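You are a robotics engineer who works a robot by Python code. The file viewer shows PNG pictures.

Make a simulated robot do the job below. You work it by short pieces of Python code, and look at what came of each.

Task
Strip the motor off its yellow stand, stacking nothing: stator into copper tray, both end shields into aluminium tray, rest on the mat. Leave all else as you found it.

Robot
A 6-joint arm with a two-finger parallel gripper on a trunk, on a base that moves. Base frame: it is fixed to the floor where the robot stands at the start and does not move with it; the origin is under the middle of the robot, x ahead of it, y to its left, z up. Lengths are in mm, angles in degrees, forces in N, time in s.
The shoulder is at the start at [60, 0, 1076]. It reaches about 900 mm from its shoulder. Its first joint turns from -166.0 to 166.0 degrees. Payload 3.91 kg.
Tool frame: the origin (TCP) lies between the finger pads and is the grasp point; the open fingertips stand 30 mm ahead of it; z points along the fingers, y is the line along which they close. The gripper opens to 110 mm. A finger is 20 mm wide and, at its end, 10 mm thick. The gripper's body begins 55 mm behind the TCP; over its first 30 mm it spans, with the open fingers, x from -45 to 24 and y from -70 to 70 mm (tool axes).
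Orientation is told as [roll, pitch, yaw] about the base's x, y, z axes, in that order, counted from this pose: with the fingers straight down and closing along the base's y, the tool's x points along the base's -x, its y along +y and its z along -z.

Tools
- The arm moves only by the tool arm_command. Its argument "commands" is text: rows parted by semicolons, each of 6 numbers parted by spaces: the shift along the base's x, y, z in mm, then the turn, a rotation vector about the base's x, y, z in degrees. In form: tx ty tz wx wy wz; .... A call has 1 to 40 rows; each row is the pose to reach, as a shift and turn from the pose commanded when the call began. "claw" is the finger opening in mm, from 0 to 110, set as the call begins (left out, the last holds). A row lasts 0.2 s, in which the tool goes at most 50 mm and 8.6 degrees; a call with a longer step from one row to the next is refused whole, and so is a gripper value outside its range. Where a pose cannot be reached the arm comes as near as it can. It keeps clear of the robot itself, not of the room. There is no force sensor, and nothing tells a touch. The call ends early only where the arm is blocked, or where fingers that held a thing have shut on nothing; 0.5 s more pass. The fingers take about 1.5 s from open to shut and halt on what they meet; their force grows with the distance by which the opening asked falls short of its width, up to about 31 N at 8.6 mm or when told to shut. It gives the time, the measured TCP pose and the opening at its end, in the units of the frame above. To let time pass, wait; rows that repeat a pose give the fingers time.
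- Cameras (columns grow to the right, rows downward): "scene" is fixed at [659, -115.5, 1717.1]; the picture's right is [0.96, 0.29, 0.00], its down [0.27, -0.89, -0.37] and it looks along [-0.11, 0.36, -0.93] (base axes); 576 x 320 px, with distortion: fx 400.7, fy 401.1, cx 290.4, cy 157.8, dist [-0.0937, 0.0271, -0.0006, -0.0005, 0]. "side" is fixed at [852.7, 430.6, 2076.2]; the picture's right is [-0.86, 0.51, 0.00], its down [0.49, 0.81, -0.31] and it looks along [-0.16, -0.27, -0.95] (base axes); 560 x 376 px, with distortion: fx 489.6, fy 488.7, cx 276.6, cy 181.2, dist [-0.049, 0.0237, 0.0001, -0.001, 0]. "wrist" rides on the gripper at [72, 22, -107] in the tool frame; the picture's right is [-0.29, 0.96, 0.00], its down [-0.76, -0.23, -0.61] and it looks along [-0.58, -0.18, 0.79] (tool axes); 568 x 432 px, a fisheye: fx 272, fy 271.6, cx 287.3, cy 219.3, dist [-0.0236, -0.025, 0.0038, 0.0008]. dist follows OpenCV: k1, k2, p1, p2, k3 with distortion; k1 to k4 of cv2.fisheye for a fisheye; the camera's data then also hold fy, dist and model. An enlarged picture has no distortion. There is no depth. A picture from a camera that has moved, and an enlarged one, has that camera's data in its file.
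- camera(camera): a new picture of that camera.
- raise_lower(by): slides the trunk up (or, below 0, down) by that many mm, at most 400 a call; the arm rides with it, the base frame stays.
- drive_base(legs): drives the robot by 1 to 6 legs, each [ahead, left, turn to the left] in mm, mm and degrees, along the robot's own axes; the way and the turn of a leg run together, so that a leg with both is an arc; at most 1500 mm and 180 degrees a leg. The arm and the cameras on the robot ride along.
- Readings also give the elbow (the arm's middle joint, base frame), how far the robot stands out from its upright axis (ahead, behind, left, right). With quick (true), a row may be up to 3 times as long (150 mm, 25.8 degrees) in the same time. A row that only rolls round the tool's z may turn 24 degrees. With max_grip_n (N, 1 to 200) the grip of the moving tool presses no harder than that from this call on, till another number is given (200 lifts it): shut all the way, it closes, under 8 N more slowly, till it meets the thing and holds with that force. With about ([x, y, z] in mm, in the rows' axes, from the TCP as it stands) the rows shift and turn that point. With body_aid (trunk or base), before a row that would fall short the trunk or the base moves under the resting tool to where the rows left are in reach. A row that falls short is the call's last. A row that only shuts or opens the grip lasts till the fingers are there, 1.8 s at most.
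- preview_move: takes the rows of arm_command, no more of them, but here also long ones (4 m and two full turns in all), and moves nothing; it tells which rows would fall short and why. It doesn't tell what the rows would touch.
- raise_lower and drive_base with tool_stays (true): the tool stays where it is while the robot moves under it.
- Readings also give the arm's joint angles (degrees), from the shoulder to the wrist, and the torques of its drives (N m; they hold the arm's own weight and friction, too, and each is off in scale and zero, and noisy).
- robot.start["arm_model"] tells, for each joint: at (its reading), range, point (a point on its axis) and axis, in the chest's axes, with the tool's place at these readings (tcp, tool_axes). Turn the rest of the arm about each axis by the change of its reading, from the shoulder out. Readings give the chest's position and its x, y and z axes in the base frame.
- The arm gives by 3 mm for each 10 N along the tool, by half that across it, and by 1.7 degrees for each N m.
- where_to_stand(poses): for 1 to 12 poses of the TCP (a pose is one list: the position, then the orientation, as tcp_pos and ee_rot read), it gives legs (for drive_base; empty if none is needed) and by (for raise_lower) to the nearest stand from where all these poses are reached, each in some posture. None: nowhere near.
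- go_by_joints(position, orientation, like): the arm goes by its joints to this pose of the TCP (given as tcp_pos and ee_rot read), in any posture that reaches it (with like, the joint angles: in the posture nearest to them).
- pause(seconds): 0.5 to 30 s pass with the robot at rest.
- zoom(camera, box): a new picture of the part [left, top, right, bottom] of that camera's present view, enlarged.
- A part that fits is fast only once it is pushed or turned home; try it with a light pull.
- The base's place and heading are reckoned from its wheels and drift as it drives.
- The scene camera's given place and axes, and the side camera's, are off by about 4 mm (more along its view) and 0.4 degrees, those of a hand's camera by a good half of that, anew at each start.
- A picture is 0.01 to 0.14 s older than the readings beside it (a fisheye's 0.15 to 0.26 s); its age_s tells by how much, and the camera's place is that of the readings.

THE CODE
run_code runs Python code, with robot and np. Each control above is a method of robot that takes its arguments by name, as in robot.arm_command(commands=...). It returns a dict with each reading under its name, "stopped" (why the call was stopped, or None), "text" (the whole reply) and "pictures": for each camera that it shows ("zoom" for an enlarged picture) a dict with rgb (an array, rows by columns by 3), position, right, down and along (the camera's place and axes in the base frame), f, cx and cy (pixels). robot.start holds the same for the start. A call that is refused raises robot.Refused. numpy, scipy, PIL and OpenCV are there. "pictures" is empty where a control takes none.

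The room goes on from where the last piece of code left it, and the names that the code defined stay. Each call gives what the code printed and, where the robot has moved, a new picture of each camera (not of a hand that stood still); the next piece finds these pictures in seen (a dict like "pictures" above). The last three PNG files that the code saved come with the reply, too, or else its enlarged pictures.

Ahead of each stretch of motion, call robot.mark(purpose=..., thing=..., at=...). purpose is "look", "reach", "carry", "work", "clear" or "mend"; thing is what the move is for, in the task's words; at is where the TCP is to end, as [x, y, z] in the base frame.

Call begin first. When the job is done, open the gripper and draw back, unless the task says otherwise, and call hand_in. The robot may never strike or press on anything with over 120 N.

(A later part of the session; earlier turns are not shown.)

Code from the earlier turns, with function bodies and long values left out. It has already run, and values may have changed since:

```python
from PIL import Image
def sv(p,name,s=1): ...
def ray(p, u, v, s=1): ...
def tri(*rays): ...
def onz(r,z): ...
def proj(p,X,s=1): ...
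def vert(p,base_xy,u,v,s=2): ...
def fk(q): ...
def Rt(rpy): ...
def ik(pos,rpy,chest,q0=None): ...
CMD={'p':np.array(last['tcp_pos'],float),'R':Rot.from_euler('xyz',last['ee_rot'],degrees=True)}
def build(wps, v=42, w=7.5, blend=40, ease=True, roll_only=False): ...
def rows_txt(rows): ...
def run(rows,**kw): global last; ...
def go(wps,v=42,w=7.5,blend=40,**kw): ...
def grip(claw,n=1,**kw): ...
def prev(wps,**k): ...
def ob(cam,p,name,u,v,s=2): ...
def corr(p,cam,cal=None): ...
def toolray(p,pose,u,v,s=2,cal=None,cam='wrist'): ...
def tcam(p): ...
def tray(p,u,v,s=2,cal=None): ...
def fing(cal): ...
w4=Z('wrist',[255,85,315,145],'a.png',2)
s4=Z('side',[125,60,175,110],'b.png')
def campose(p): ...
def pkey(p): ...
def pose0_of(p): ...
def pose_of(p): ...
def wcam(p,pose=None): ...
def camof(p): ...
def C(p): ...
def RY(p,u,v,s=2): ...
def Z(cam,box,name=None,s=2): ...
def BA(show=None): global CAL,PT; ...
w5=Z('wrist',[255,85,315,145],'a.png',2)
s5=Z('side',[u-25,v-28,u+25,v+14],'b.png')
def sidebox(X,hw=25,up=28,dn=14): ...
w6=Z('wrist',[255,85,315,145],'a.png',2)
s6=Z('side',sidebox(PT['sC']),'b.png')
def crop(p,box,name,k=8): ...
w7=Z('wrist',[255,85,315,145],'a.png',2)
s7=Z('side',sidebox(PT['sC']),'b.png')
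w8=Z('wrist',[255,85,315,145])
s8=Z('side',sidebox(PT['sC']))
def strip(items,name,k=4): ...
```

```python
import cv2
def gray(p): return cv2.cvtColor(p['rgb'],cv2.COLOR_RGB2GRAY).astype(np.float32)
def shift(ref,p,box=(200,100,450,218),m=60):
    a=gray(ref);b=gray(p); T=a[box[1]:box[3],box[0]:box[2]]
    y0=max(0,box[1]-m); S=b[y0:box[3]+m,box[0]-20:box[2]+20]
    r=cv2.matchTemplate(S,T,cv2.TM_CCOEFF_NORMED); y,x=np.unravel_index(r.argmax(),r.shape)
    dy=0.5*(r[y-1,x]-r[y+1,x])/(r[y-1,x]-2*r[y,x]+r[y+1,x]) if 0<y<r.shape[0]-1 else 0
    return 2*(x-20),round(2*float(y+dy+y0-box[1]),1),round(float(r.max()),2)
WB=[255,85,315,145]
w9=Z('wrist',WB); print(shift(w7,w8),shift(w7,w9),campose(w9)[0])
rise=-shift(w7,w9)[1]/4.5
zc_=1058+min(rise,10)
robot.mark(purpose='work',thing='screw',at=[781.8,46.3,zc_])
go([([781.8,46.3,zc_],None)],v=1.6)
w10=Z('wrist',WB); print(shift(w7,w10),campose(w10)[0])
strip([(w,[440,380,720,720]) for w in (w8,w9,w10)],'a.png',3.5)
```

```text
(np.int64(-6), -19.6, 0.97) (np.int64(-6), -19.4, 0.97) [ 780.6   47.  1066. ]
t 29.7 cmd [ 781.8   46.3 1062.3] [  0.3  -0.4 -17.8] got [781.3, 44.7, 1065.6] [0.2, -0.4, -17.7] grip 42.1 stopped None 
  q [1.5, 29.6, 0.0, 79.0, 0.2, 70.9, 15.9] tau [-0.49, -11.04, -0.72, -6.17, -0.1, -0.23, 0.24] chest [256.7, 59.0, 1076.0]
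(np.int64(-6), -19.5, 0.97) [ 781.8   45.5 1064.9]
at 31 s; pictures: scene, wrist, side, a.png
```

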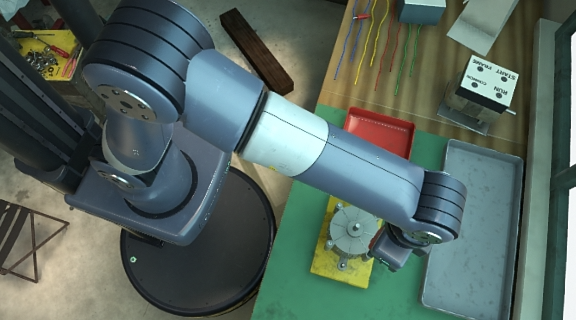

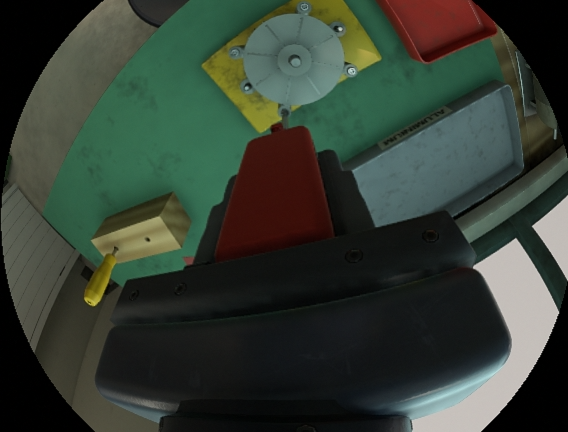

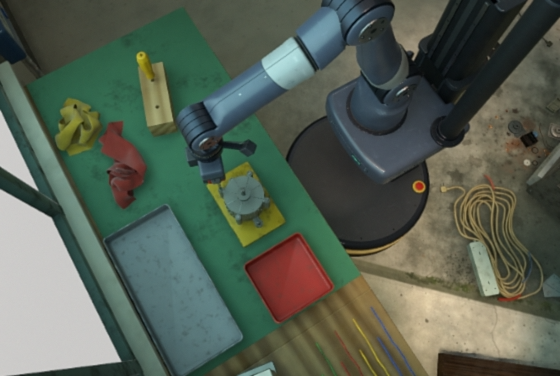

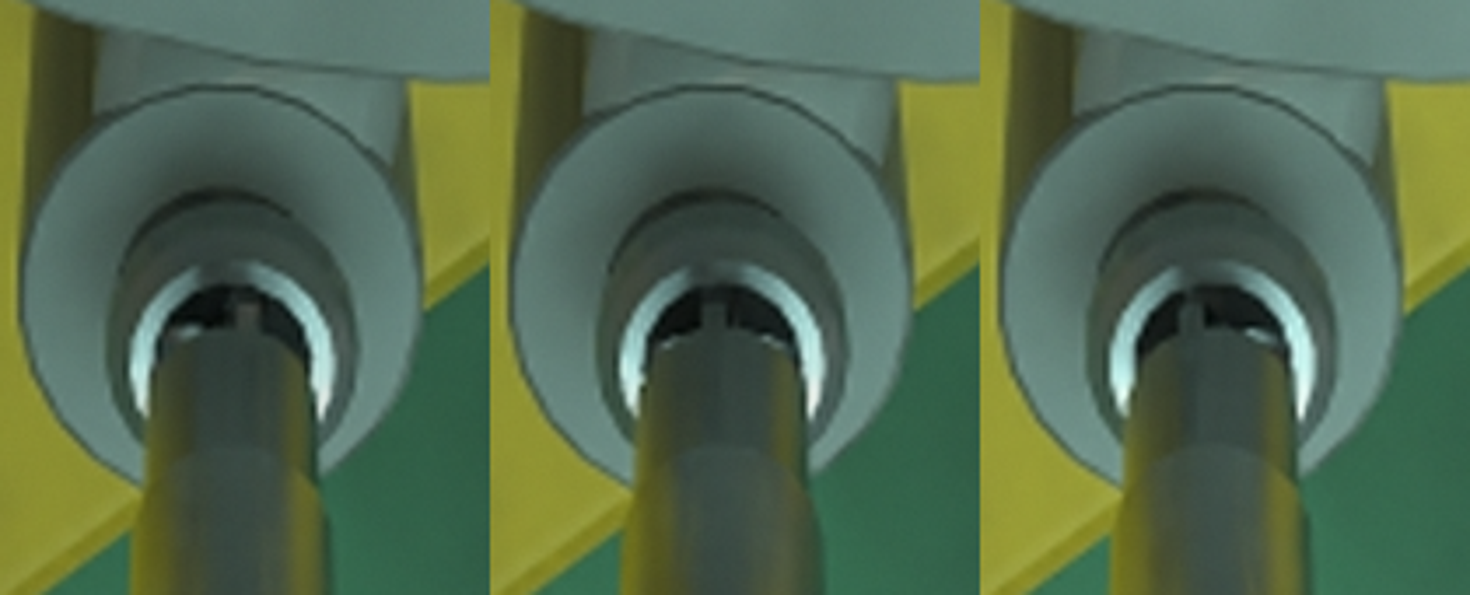

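```python
robot.mark(purpose='clear',thing='screw',at=[781.6,46,1083])
go([([781.6,46,1083],None)],v=10)
w11=Z('wrist',WB,'a.png'); s11=Z('side',sidebox(PT['sC']),'b.png')
```

```text
t 32.7 cmd [ 781.6   46.  1083. ] [  0.3  -0.4 -17.8] got [780.7, 44.5, 1083.9] [0.1, -0.4, -17.6] grip 42.1 stopped None 
  q [1.5, 28.5, 0.0, 77.3, 0.0, 73.7, 16.0] tau [-0.72, -14.76, -0.84, -8.8, 0.1, -0.14, 0.26] chest [257.1, 59.0, 1076.1]
at 33 s; pictures: scene, wrist, side, a.png, b.png
```

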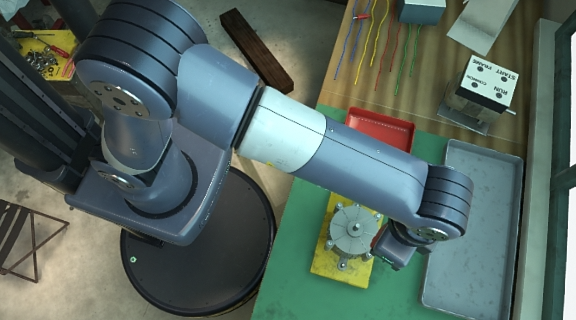

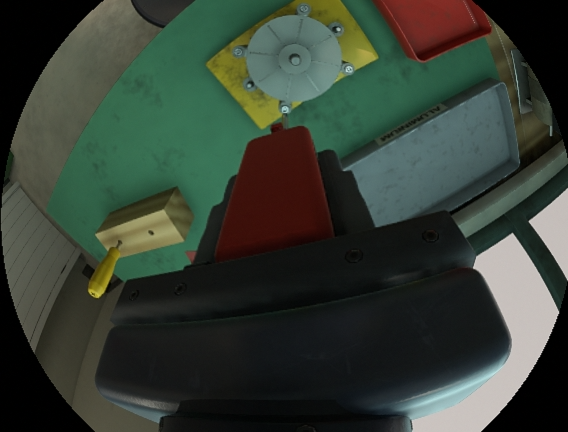

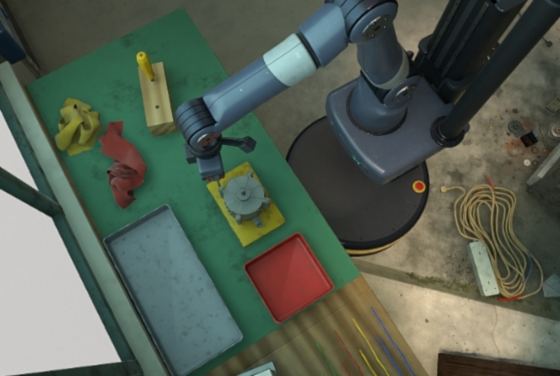

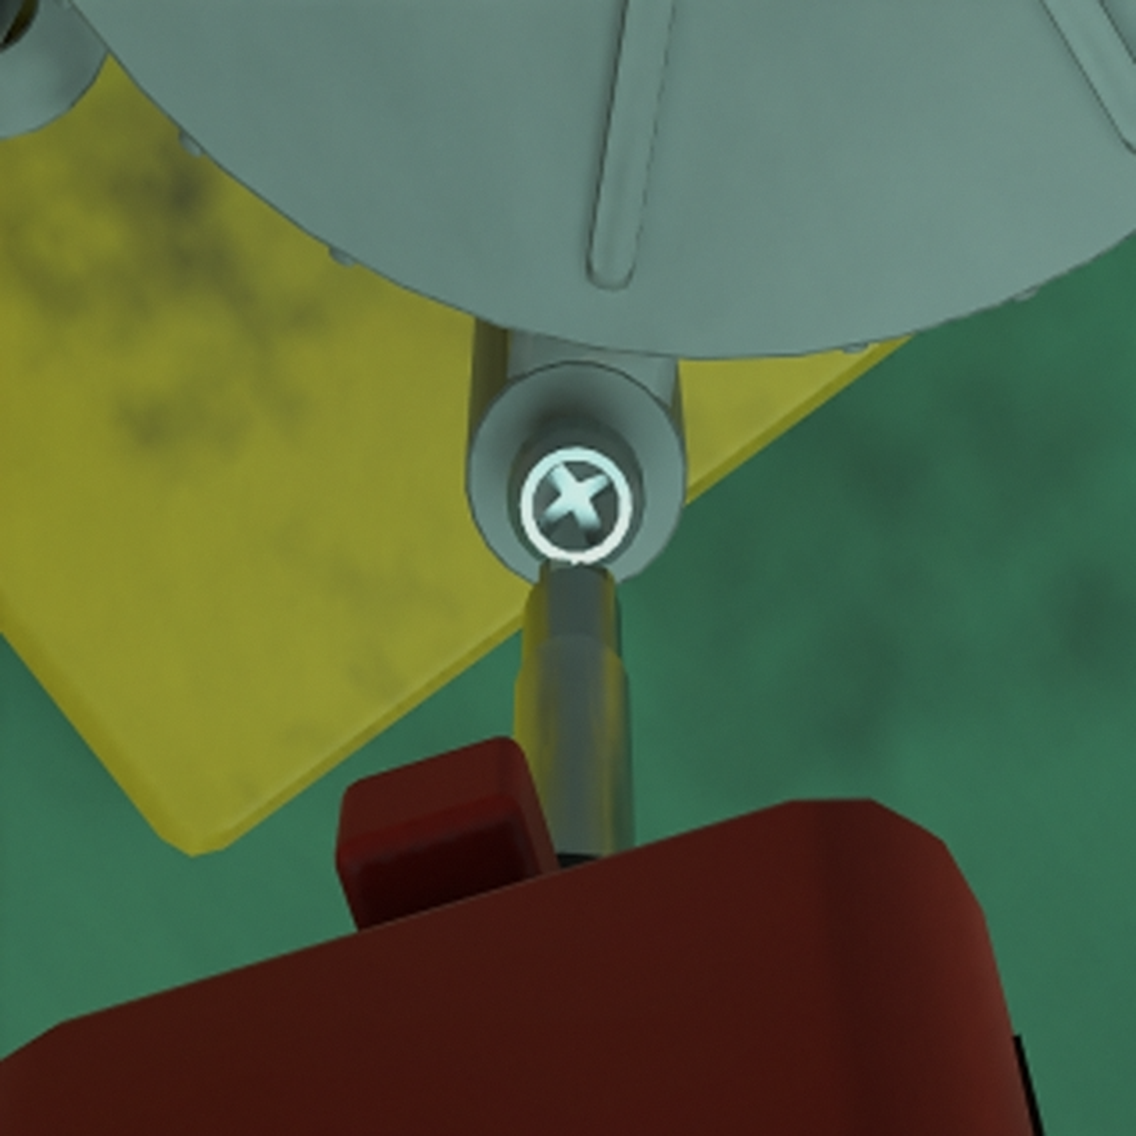

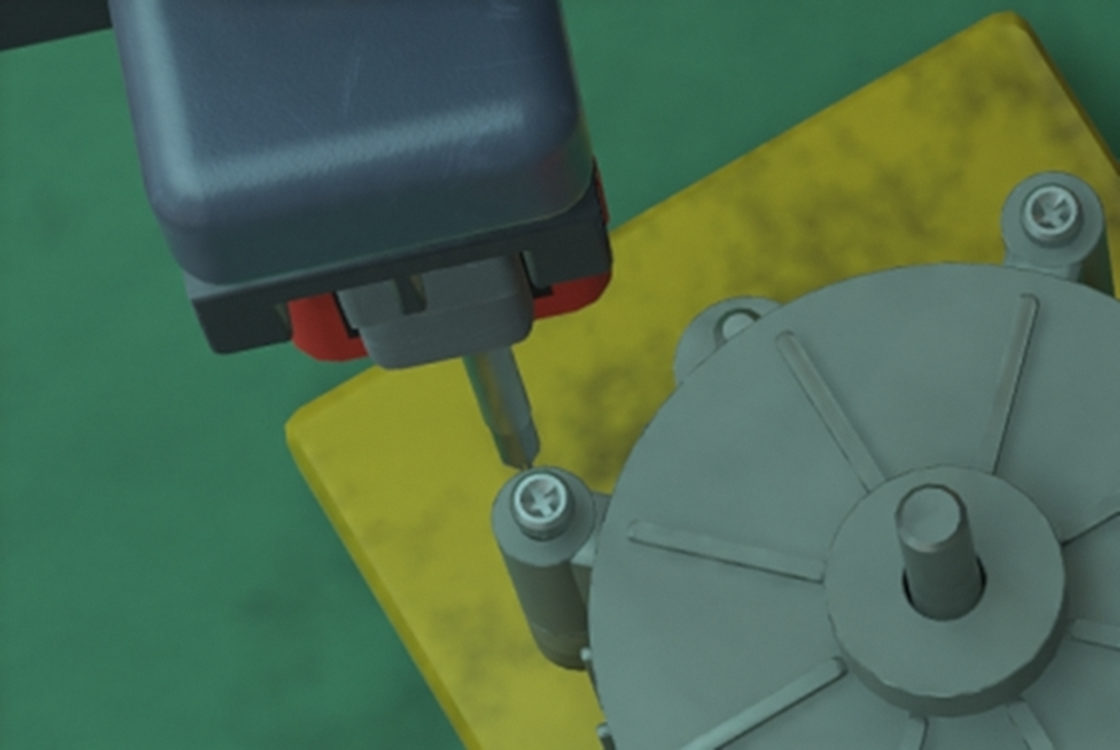

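```python
SEAT=onz(tray(w7,572,590),166.7); print(SEAT)
robot.mark(purpose='reach',thing='screw',at=[780.3,129.9,1076])
go([([780.3,129.9,1084],None),([780.3,129.9,1076],None)],v=30,blend=6)
w12=Z('wrist',WB,'a.png'); s12=Z('side',sidebox(PT['sB']),'b.png')
```

```text
[  0.5  -0.  166.7]
t 34.1 cmd [ 780.3  129.9 1076. ] [  0.3  -0.4 -17.8] got [780.0, 129.7, 1076.4] [0.2, -0.1, -17.6] grip 42.1 stopped None 
  q [-8.7, 29.6, 0.0, 77.0, 0.3, 73.1, 26.1] tau [-0.44, -15.13, -0.61, -8.57, 0.14, -0.21, 0.21] chest [257.2, 59.2, 1076.1]
at 34 s; pictures: scene, wrist, side, a.png, b.png
```

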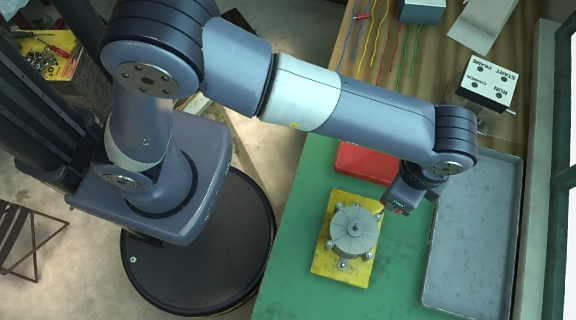

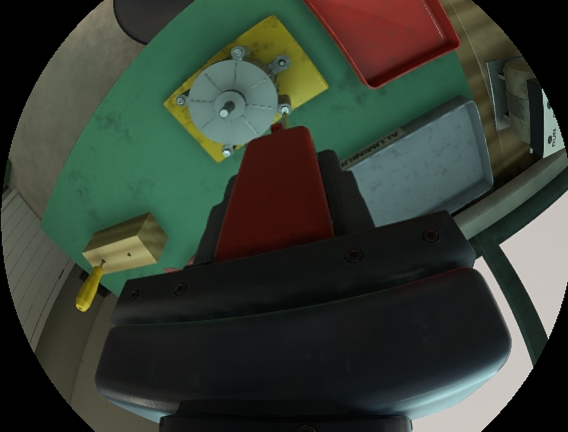

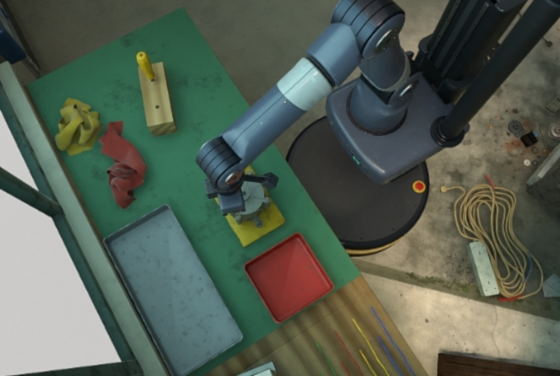

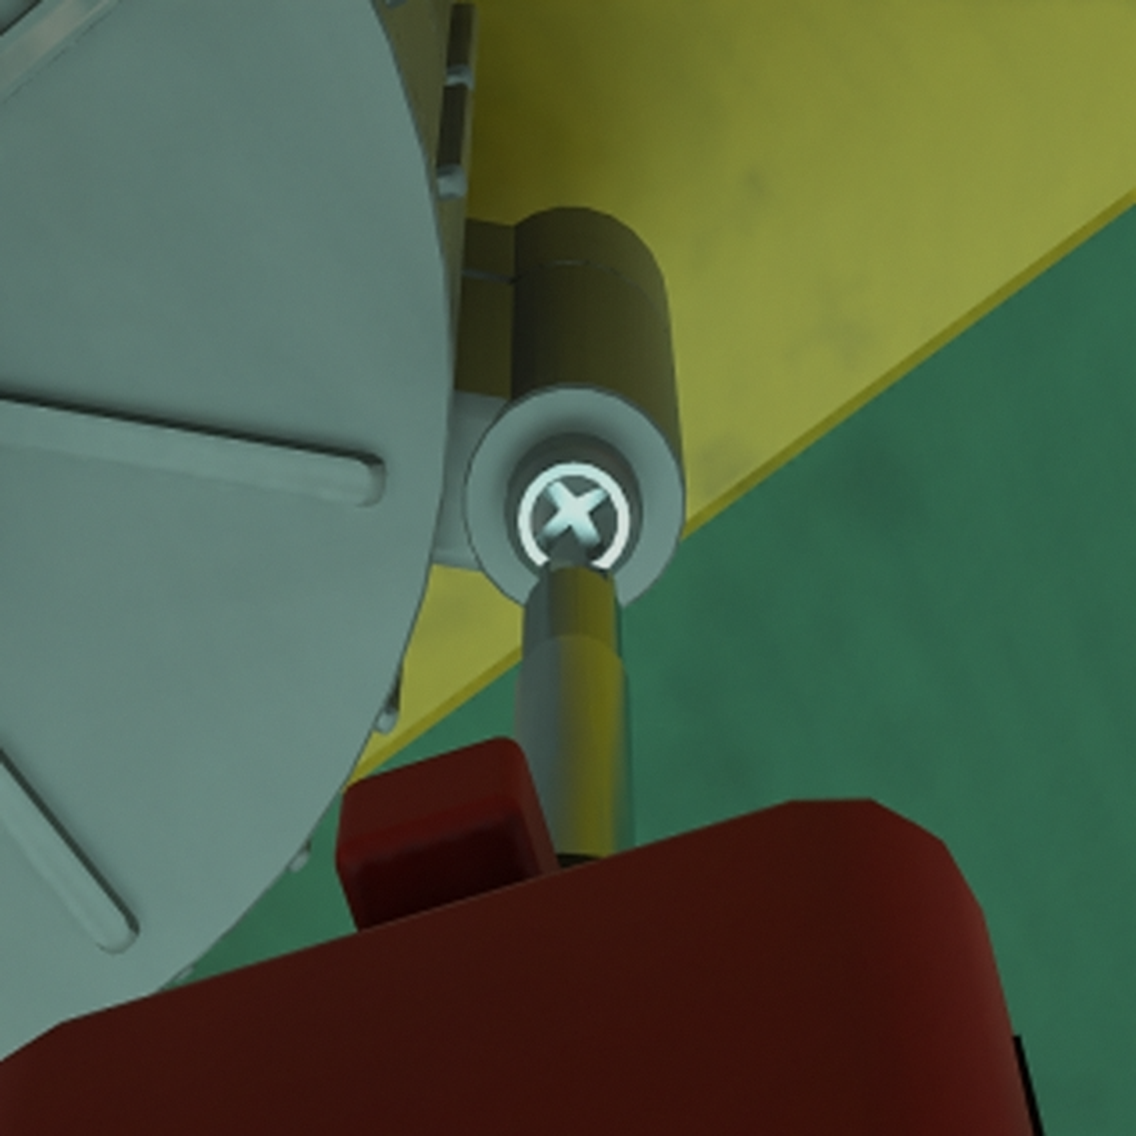

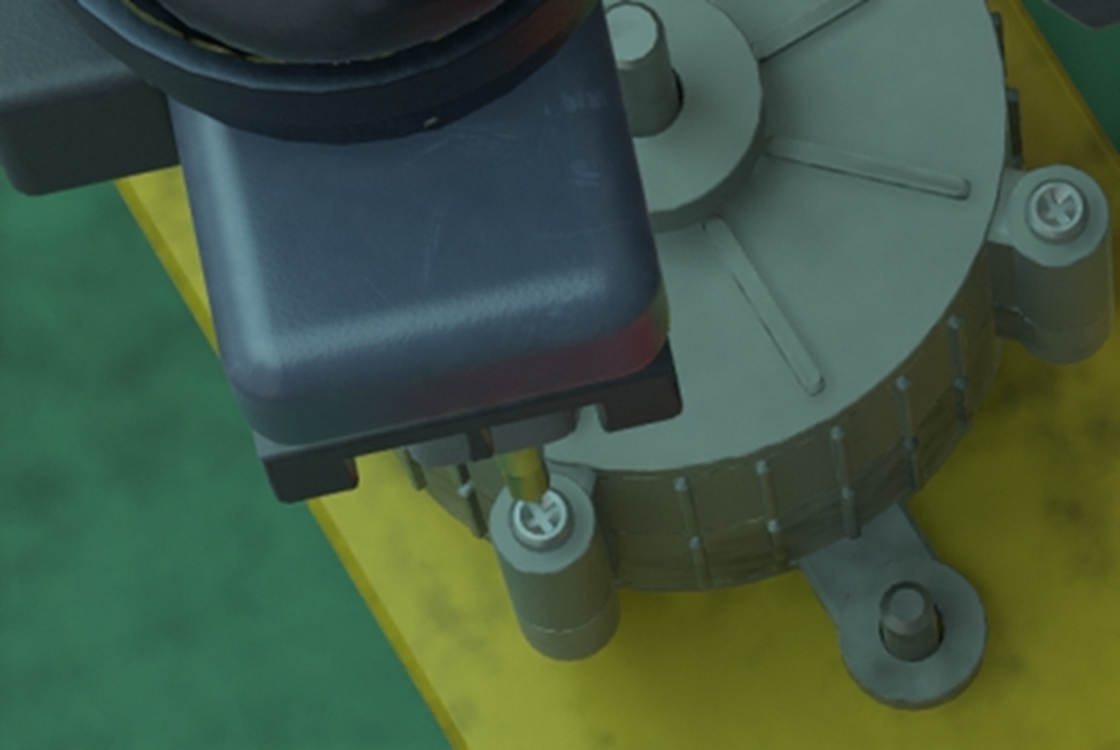

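```python
def delta(w,u,v,zh=894.8):
    t,R=pose_of(w); zt_=(t[2]+CMD['p'][2]+0.9)/2-zh
    X=onz(tray(w,u,v),zt_); d=R@(X-SEAT); print('delta',d); return d
import time
def undo(xy):
    robot.mark(purpose='work',thing='screw',at=[xy[0],xy[1],1058])
    go([([xy[0],xy[1],1071],None),([xy[0],xy[1],1058],None)],v=5,blend=2)
    ref=Z('wrist',WB); ws=[ref]; hist=[]
    # ease up with the rising screw
    run([(np.array([xy[0],xy[1],1058+2.0*(i+1)/10]),CMD['R']) for i in range(10)])
    for i in range(12):
        w=Z('wrist',WB); ws.append(w); s=shift(ref,w,(220,150,360,240)); hist.append(-s[1]); print(s,campose(w)[0])
        if len(hist)>=3 and hist[-1]>8 and abs(hist[-1]-hist[-3])<0.7: return True,ws
    return False,ws
d=delta(w12,574,521); xyB=CMD['p'][:2]+d[:2]
ok,ws=undo(xyB)
nxt=xyB+(PT['sA']-PT['sB'])[:2]
if ok:
    robot.mark(purpose='reach',thing='screw',at=[*nxt,1076])
    go([([*xyB,1086],None),([*nxt,1086],None),([*nxt,1076],None)],v=[14,30,10],blend=7)
else:
    robot.mark(purpose='clear',thing='screw',at=[*xyB,1083]); go([([*xyB,1083],None)],v=10)
w13=Z('wrist',WB,'a.png'); s13=Z('side',sidebox(PT['sA'],30),'b.png')
strip([(w,[440,380,720,720]) for w in (ws[0],ws[1],ws[-1])],'c.png',3)
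```

```text
delta [ -0.1   0.3 -15.2]
t 35.3 cmd [ 780.2  130.2 1058. ] [  0.3  -0.4 -17.8] got [780.2, 128.8, 1062.8] [0.1, -0.2, -17.6] grip 42.1 stopped None 
  q [-8.8, 30.6, 0.0, 78.3, 0.1, 70.9, 26.3] tau [-0.4, -10.35, -0.73, -6.07, 0.26, -0.27, 0.2] chest [256.6, 59.1, 1076.4]
t 38.3 cmd [ 780.2  130.2 1060. ] [  0.3  -0.4 -17.8] got [780.5, 129.7, 1065.1] [0.2, -0.2, -17.8] grip 42.1 stopped None 
  q [-8.8, 30.3, 0.0, 78.2, 0.1, 71.1, 26.3] tau [-0.89, -11.28, -0.7, -5.78, 0.26, -0.24, 0.22] chest [256.6, 59.1, 1076.2]
(np.int64(0), -9.7, 1.0) [ 780.3  129.9 1064.7]
(np.int64(0), -11.5, 1.0) [ 780.2  129.9 1065.2]
(np.int64(0), -13.9, 0.99) [ 780.3  130.2 1066.2]
(np.int64(-6), -13.5, 0.99) [ 780.3  130.4 1066.6]
(np.int64(-6), -12.5, 0.99) [ 780.4  130.4 1066.6]
(np.int64(-6), -12.4, 0.99) [ 780.4  130.4 1066.6]
(np.int64(-6), -12.3, 0.99) [ 780.4  130.4 1066.6]
t 44.4 cmd [ 696.2  128.7 1076. ] [  0.3  -0.4 -17.8] got [694.8, 128.8, 1077.1] [0.3, -0.1, -17.7] grip 42.1 stopped None 
  q [-10.4, 17.6, 0.0, 93.7, 0.3, 68.4, 27.8] tau [-0.61, -10.54, -0.76, -8.45, 0.1, -0.19, 0.2] chest [256.8, 59.2, 1076.1]
at 44 s; pictures: scene, wrist, side, a.png, b.png, c.png
```

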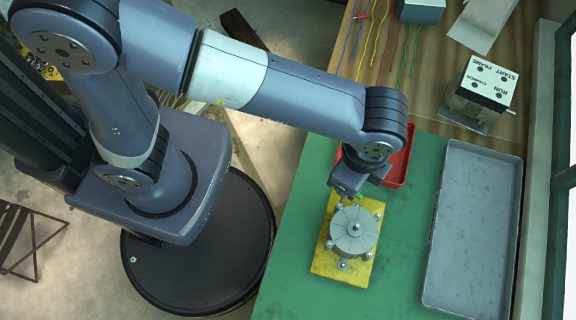

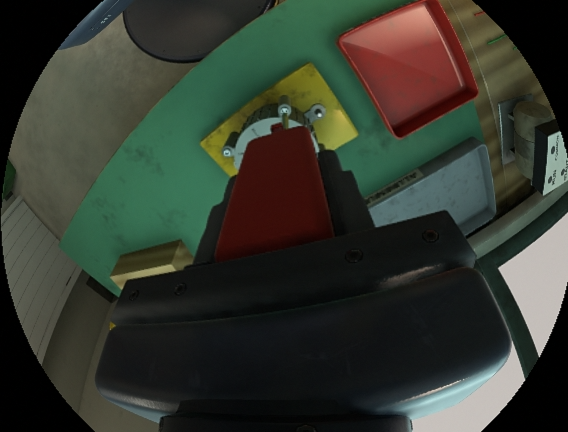

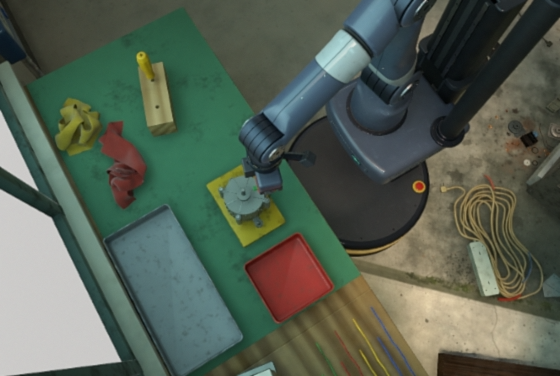

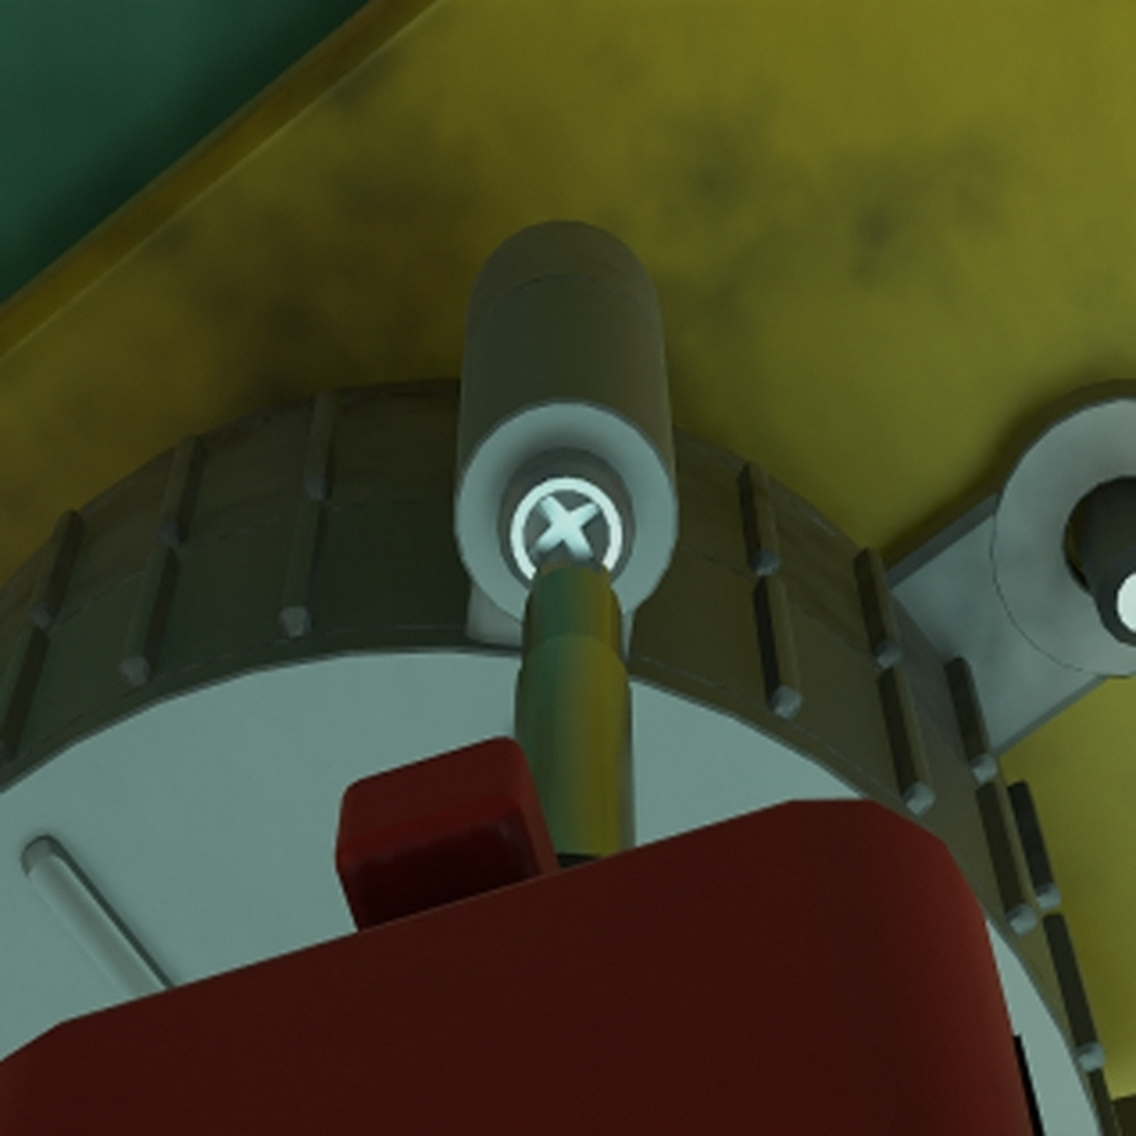

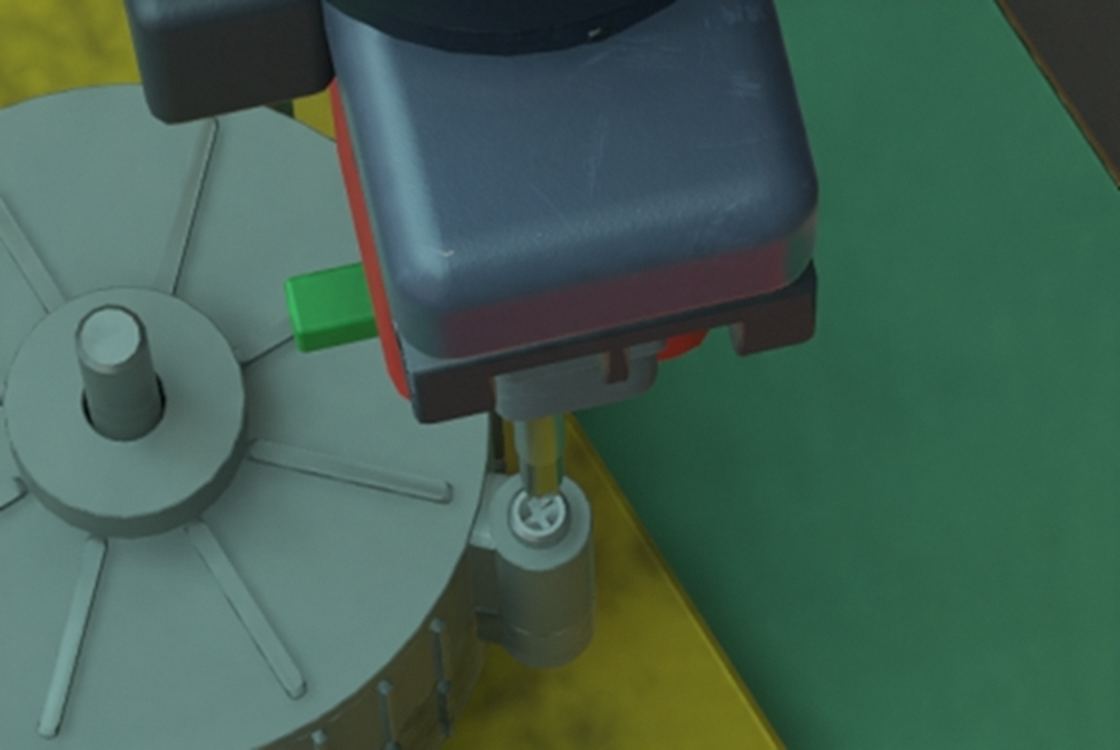

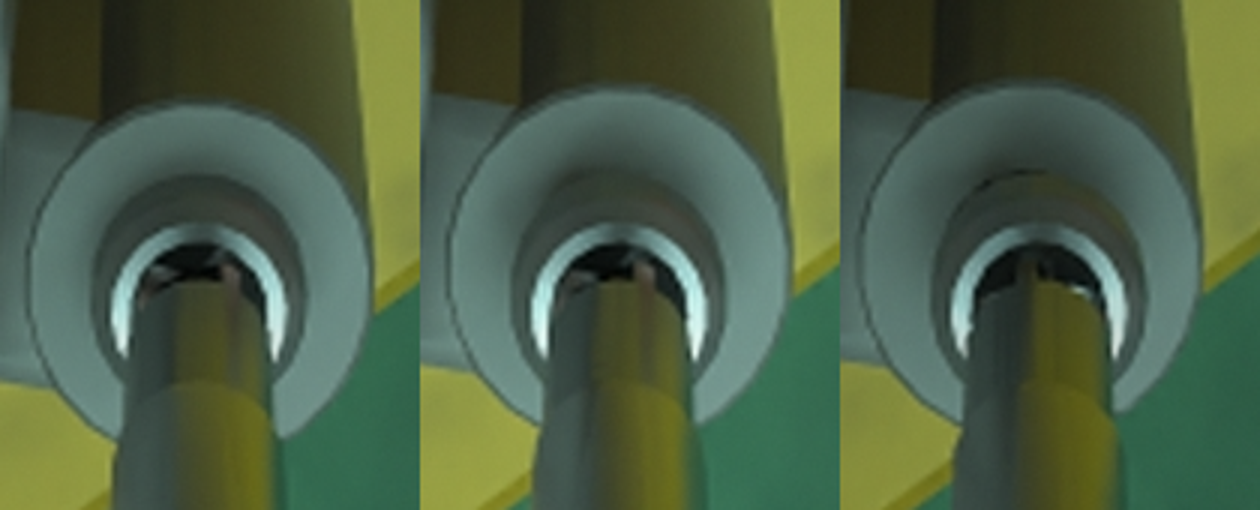

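```python
d=delta(w13,566.5,535); xyA=CMD['p'][:2]+d[:2]
ok,ws=undo(xyA)
nxt=xyA+(PT['sD']-PT['sA'])[:2]+[0,0.3]
if ok:
    robot.mark(purpose='reach',thing='screw',at=[*nxt,1076])
    go([([*xyA,1086],None),([*nxt,1086],None),([*nxt,1076],None)],v=[14,30,10],blend=7)
else:
    robot.mark(purpose='clear',thing='screw',at=[*xyA,1083]); go([([*xyA,1083],None)],v=10)
w14=Z('wrist',WB,'a.png'); s14=Z('side',sidebox(PT['sD'],30),'b.png')
strip([(w,[440,380,720,720]) for w in (ws[0],ws[1],ws[-1])],'c.png',3)
```

```text
delta [  0.4  -0.6 -15.3]
t 45.8 cmd [ 696.6  128.1 1058. ] [  0.3  -0.4 -17.8] got [696.1, 126.8, 1063.4] [0.2, -0.2, -17.8] grip 42.1 stopped None 
  q [-10.4, 18.8, 0.0, 94.7, 0.2, 66.3, 27.9] tau [-1.23, -6.66, -0.65, -5.56, 0.06, -0.43, 0.25] chest [255.6, 59.0, 1075.0]
t 48.9 cmd [ 696.6  128.1 1060. ] [  0.3  -0.4 -17.8] got [695.0, 127.6, 1065.3] [0.3, -0.3, -17.8] grip 42.1 stopped None 
  q [-10.3, 18.5, 0.0, 94.7, 0.2, 66.5, 27.8] tau [-1.04, -8.0, -0.68, -5.38, 0.05, -0.42, 0.27] chest [255.7, 59.0, 1074.9]
(np.int64(-2), -7.4, 0.98) [ 695.2  127.7 1065.5]
(np.int64(-2), -9.6, 0.98) [ 695.6  127.8 1064.8]
(np.int64(-6), -7.0, 0.97) [ 695.6  128.  1065.2]
(np.int64(-6), -6.8, 0.97) [ 695.6  128.  1065.1]
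(np.int64(-6), -6.6, 0.97) [ 695.6  128.  1065.1]
(np.int64(-6), -6.7, 0.97) [ 695.6  128.  1065.1]
(np.int64(-6), -6.5, 0.97) [ 695.6  128.  1065.1]
(np.int64(-6), -6.6, 0.97) [ 695.6  128.  1065.1]
(np.int64(-6), -6.5, 0.97) [ 695.6  128.  1065.1]
(np.int64(-6), -6.5, 0.97) [ 695.6  128.  1065.1]
(np.int64(-6), -6.6, 0.97) [ 695.6  128.  1065.1]
(np.int64(-6), -6.5, 0.97) [ 695.6  128.  1065.1]
t 57.4 cmd [ 696.6  128.1 1083. ] [  0.3  -0.4 -17.8] got [696.2, 126.8, 1084.7] [0.3, 0.0, -17.7] grip 42.1 stopped None 
  q [-10.3, 17.1, 0.0, 92.8, 0.3, 69.8, 27.8] tau [-0.73, -10.54, -0.59, -8.18, 0.1, -0.24, 0.25] chest [256.1, 58.7, 1076.5]
at 57 s; pictures: scene, wrist, side, a.png, b.png, c.png
```

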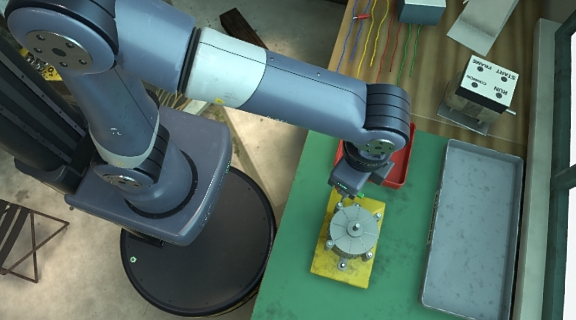

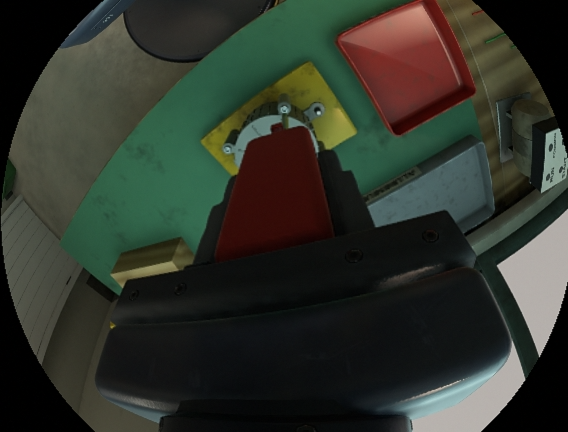

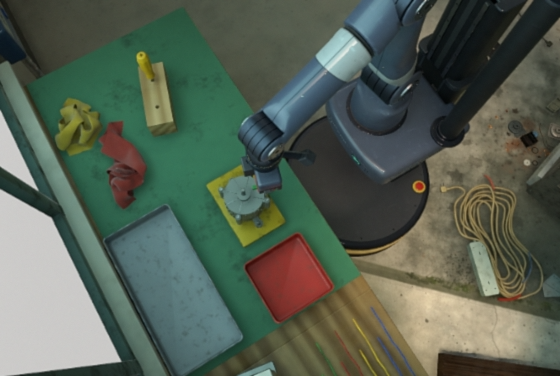

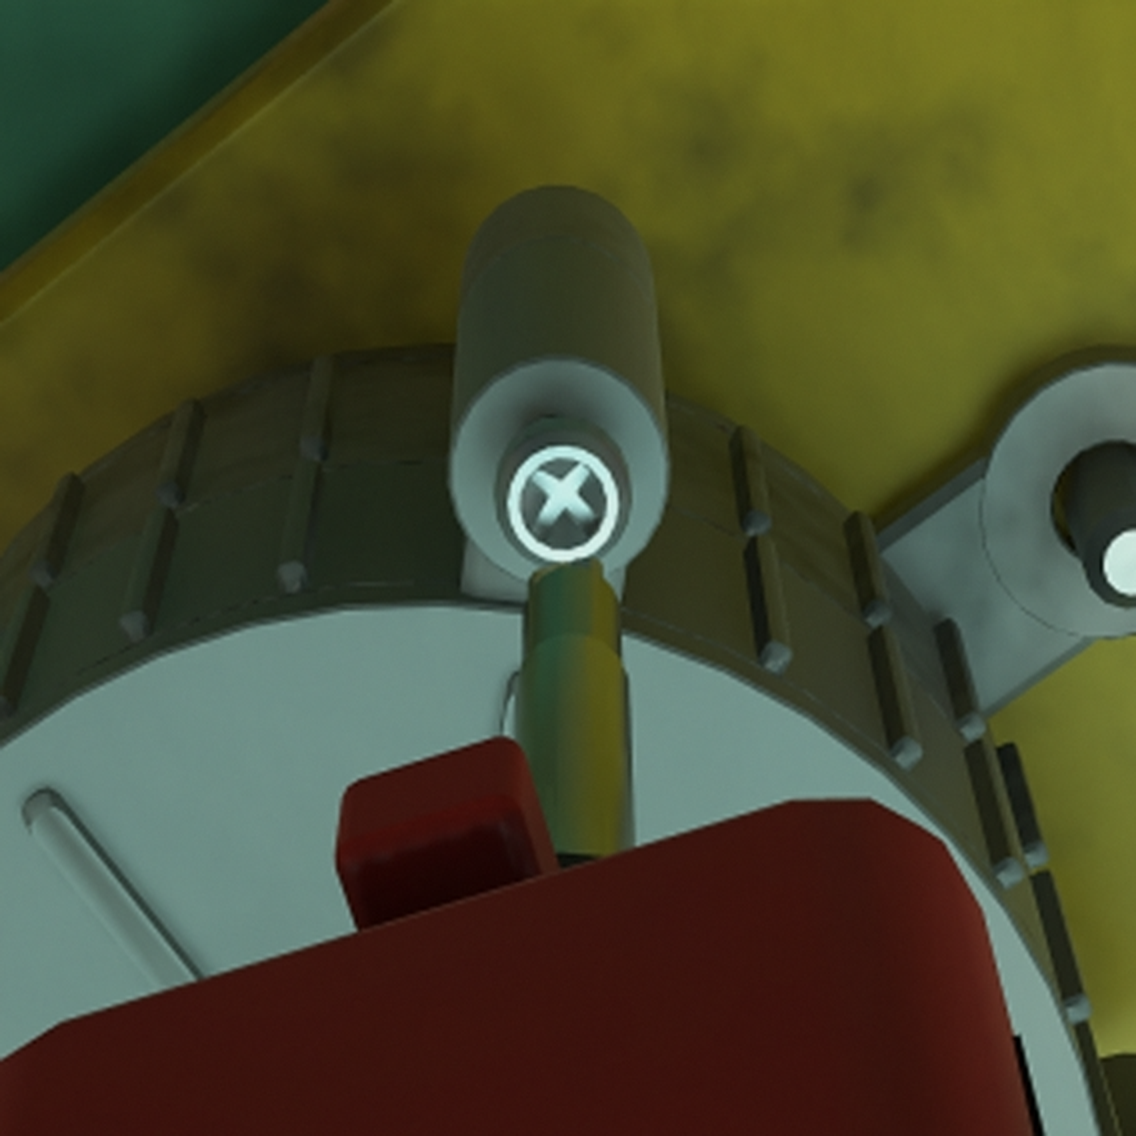

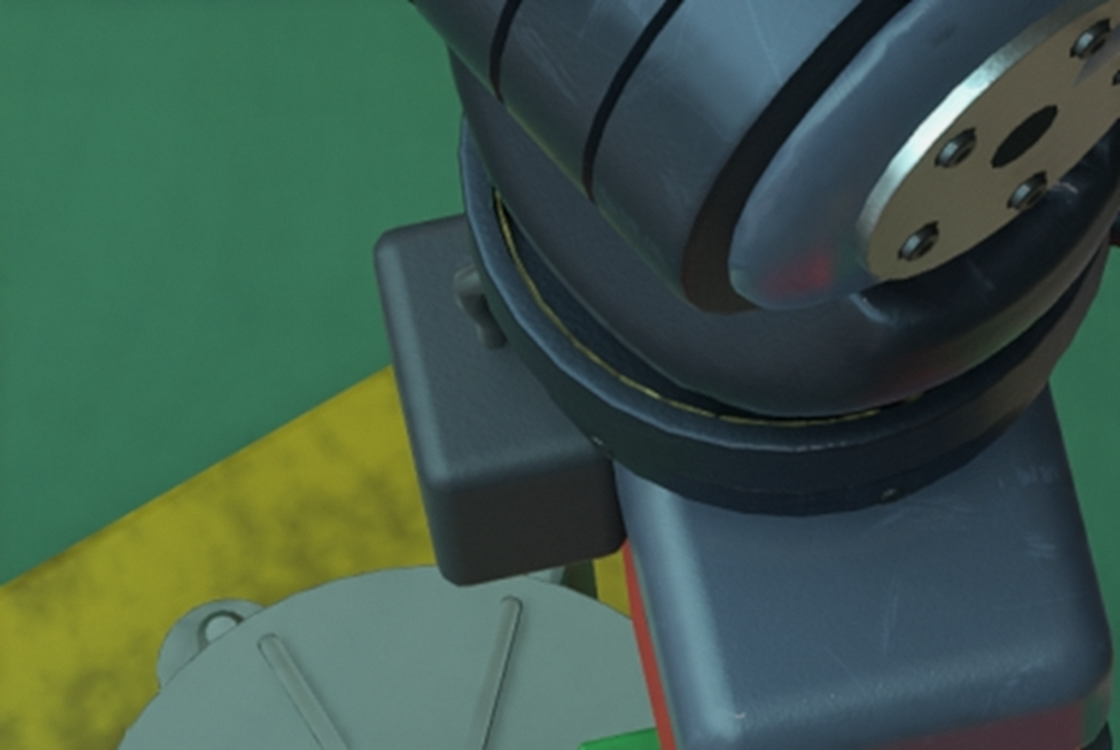

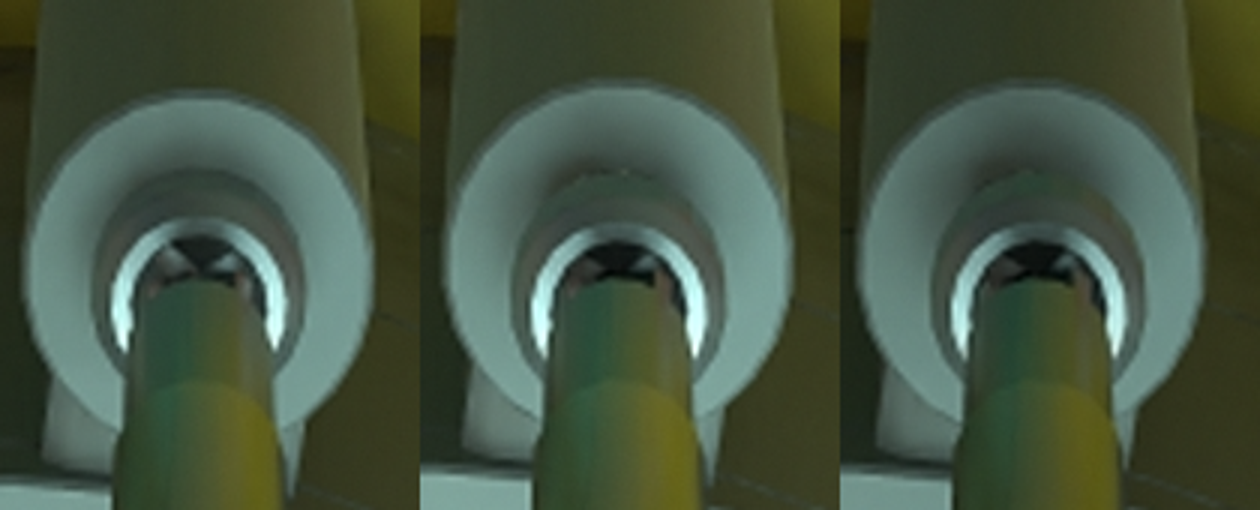

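```python
robot.mark(purpose='reach',thing='screw',at=[*nxt,1076])
go([([*nxt,1084],None),([*nxt,1076],None)],v=30,blend=6)
w15=Z('wrist',WB,'a.png'); s15=Z('side',sidebox(PT['sD'],30),'b.png')
```

```text
t 58.8 cmd [ 697.9   44.3 1076. ] [  0.3  -0.4 -17.8] got [696.7, 43.2, 1077.2] [0.3, 0.0, -17.7] grip 42.1 stopped None 
  q [2.3, 17.0, 0.0, 94.4, 0.3, 68.4, 15.1] tau [-0.39, -11.2, -0.75, -8.25, 0.04, -0.26, 0.2] chest [256.1, 58.5, 1076.5]
at 59 s; pictures: scene, wrist, side, a.png, b.png
```

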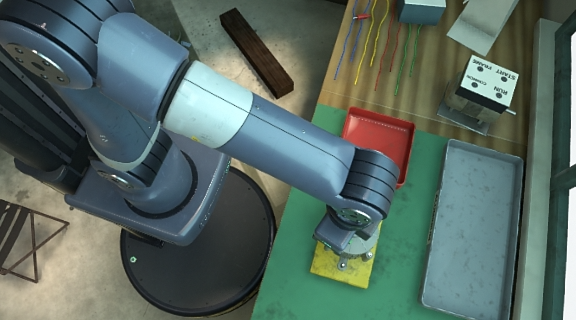

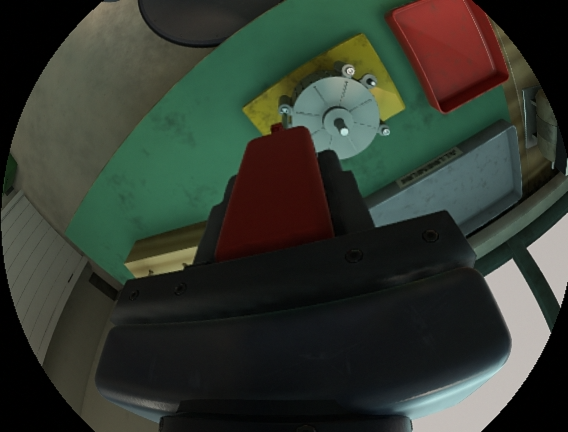

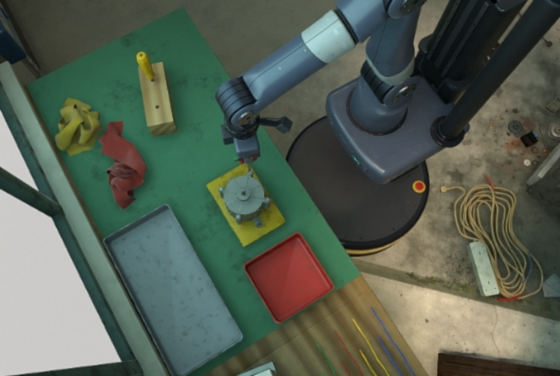

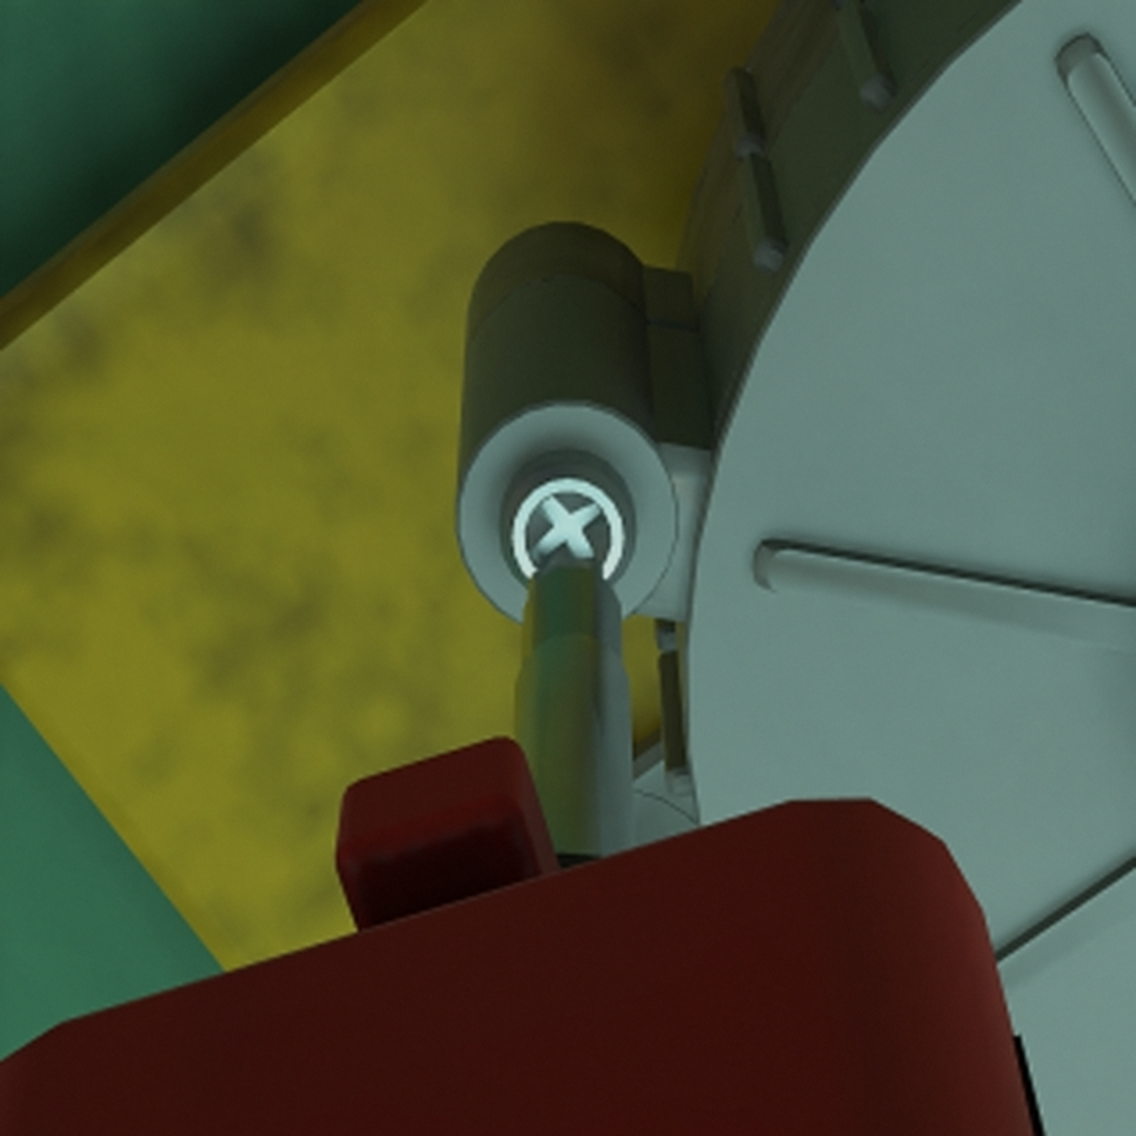

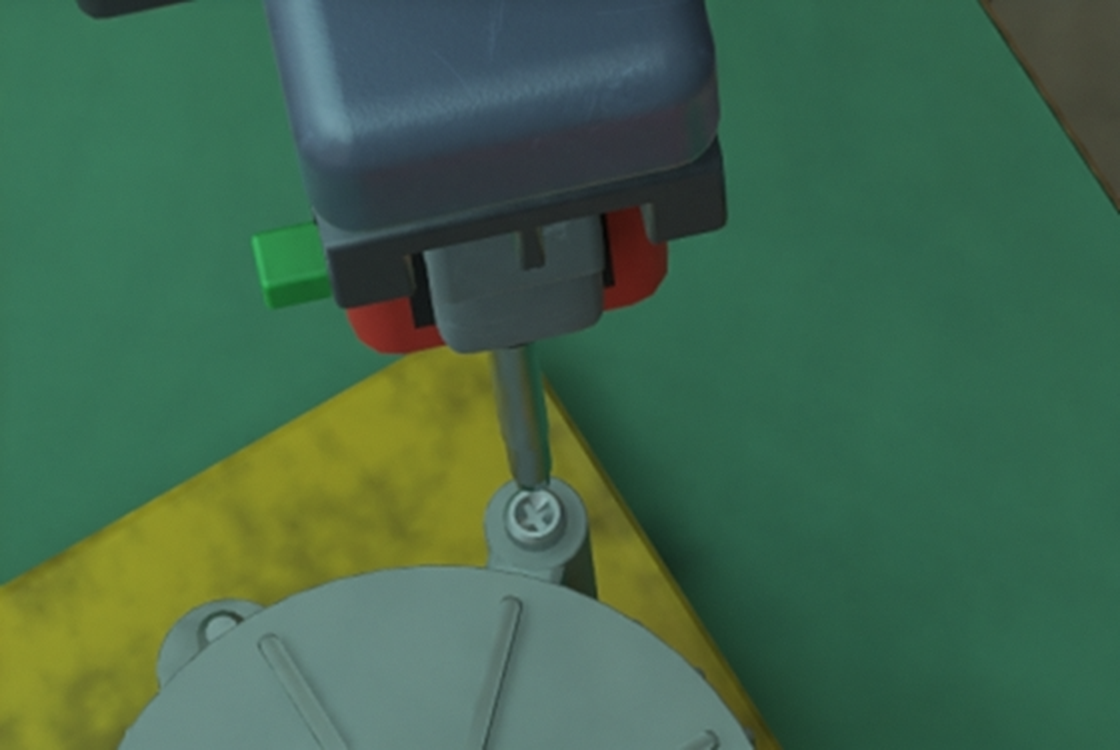

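```python
def undo(xy):
    robot.mark(purpose='work',thing='screw',at=[xy[0],xy[1],1058])
    go([([xy[0],xy[1],1071],None),([xy[0],xy[1],1058],None)],v=5,blend=2)
    ref=Z('wrist',WB); ws=[ref]; hist=[]
    run([(np.array([xy[0],xy[1],1058+2.0*(i+1)/15]),CMD['R']) for i in range(15)])
    for i in range(8):
        w=Z('wrist',WB); ws.append(w); s=shift(ref,w,(220,150,360,240)); hist.append(-s[1]); print(s,campose(w)[0])
        if len(hist)>=3 and hist[-1]>4 and abs(hist[-1]-hist[-3])<1.2 and abs(hist[-1]-hist[-2])<0.6: return True,ws
    return False,ws
d=delta(w15,568,536); xyD=CMD['p'][:2]+d[:2]
ok,ws=undo(xyD)
if ok:
    robot.mark(purpose='carry',thing='screwdriver',at=[817.3,-258.6,1056])
    go([([*xyD,1095],None),([817.3,-258.6,1080],None),([817.3,-258.6,1056],None)],v=[16,42,16],blend=14)
else:
    robot.mark(purpose='clear',thing='screw',at=[*xyD,1083]); go([([*xyD,1083],None)],v=10)
w16=Z('wrist',WB,'a.png'); s16=Z('side',[125,60,175,110],'b.png')
zs16=Z('scene',[318,196,392,272],'c.png')
```

```text
delta [  0.5  -0.6 -15.3]
t 60.0 cmd [ 698.4   43.7 1058. ] [  0.3  -0.4 -17.8] got [697.4, 42.3, 1063.0] [0.4, -0.1, -17.8] grip 42.1 stopped None 
  q [2.4, 18.2, 0.0, 95.6, 0.4, 66.0, 15.0] tau [-0.2, -6.79, -0.75, -4.94, 0.08, -0.4, 0.16] chest [255.6, 58.6, 1076.8]
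t 64.0 cmd [ 698.4   43.7 1060. ] [  0.3  -0.4 -17.8] got [697.3, 42.9, 1066.9] [0.4, -0.2, -17.8] grip 42.1 stopped None 
  q [2.4, 18.0, 0.0, 95.2, 0.4, 66.5, 15.0] tau [-0.88, -6.03, -0.67, -4.33, 0.05, -0.36, 0.24] chest [256.7, 58.5, 1075.5]
(np.int64(-2), -21.7, 0.99) [ 698.    43.8 1066.5]
(np.int64(-2), -21.7, 0.99) [ 698.1   43.8 1066.5]
(np.int64(-4), -21.6, 0.99) [ 698.1   43.8 1066.5]
t 69.6 cmd [ 817.3 -258.6 1056. ] [  0.3  -0.4 -17.8] got [816.9, -257.8, 1057.6] [0.4, -0.1, -17.8] grip 42.1 stopped None 
  q [32.3, 50.3, 0.0, 46.3, 0.4, 83.3, -14.8] tau [-0.83, -21.53, -0.72, -8.88, 0.0, -0.25, 0.29] chest [257.3, 58.7, 1075.8]
at 70 s; pictures: scene, wrist, side, a.png, b.png, c.png
```

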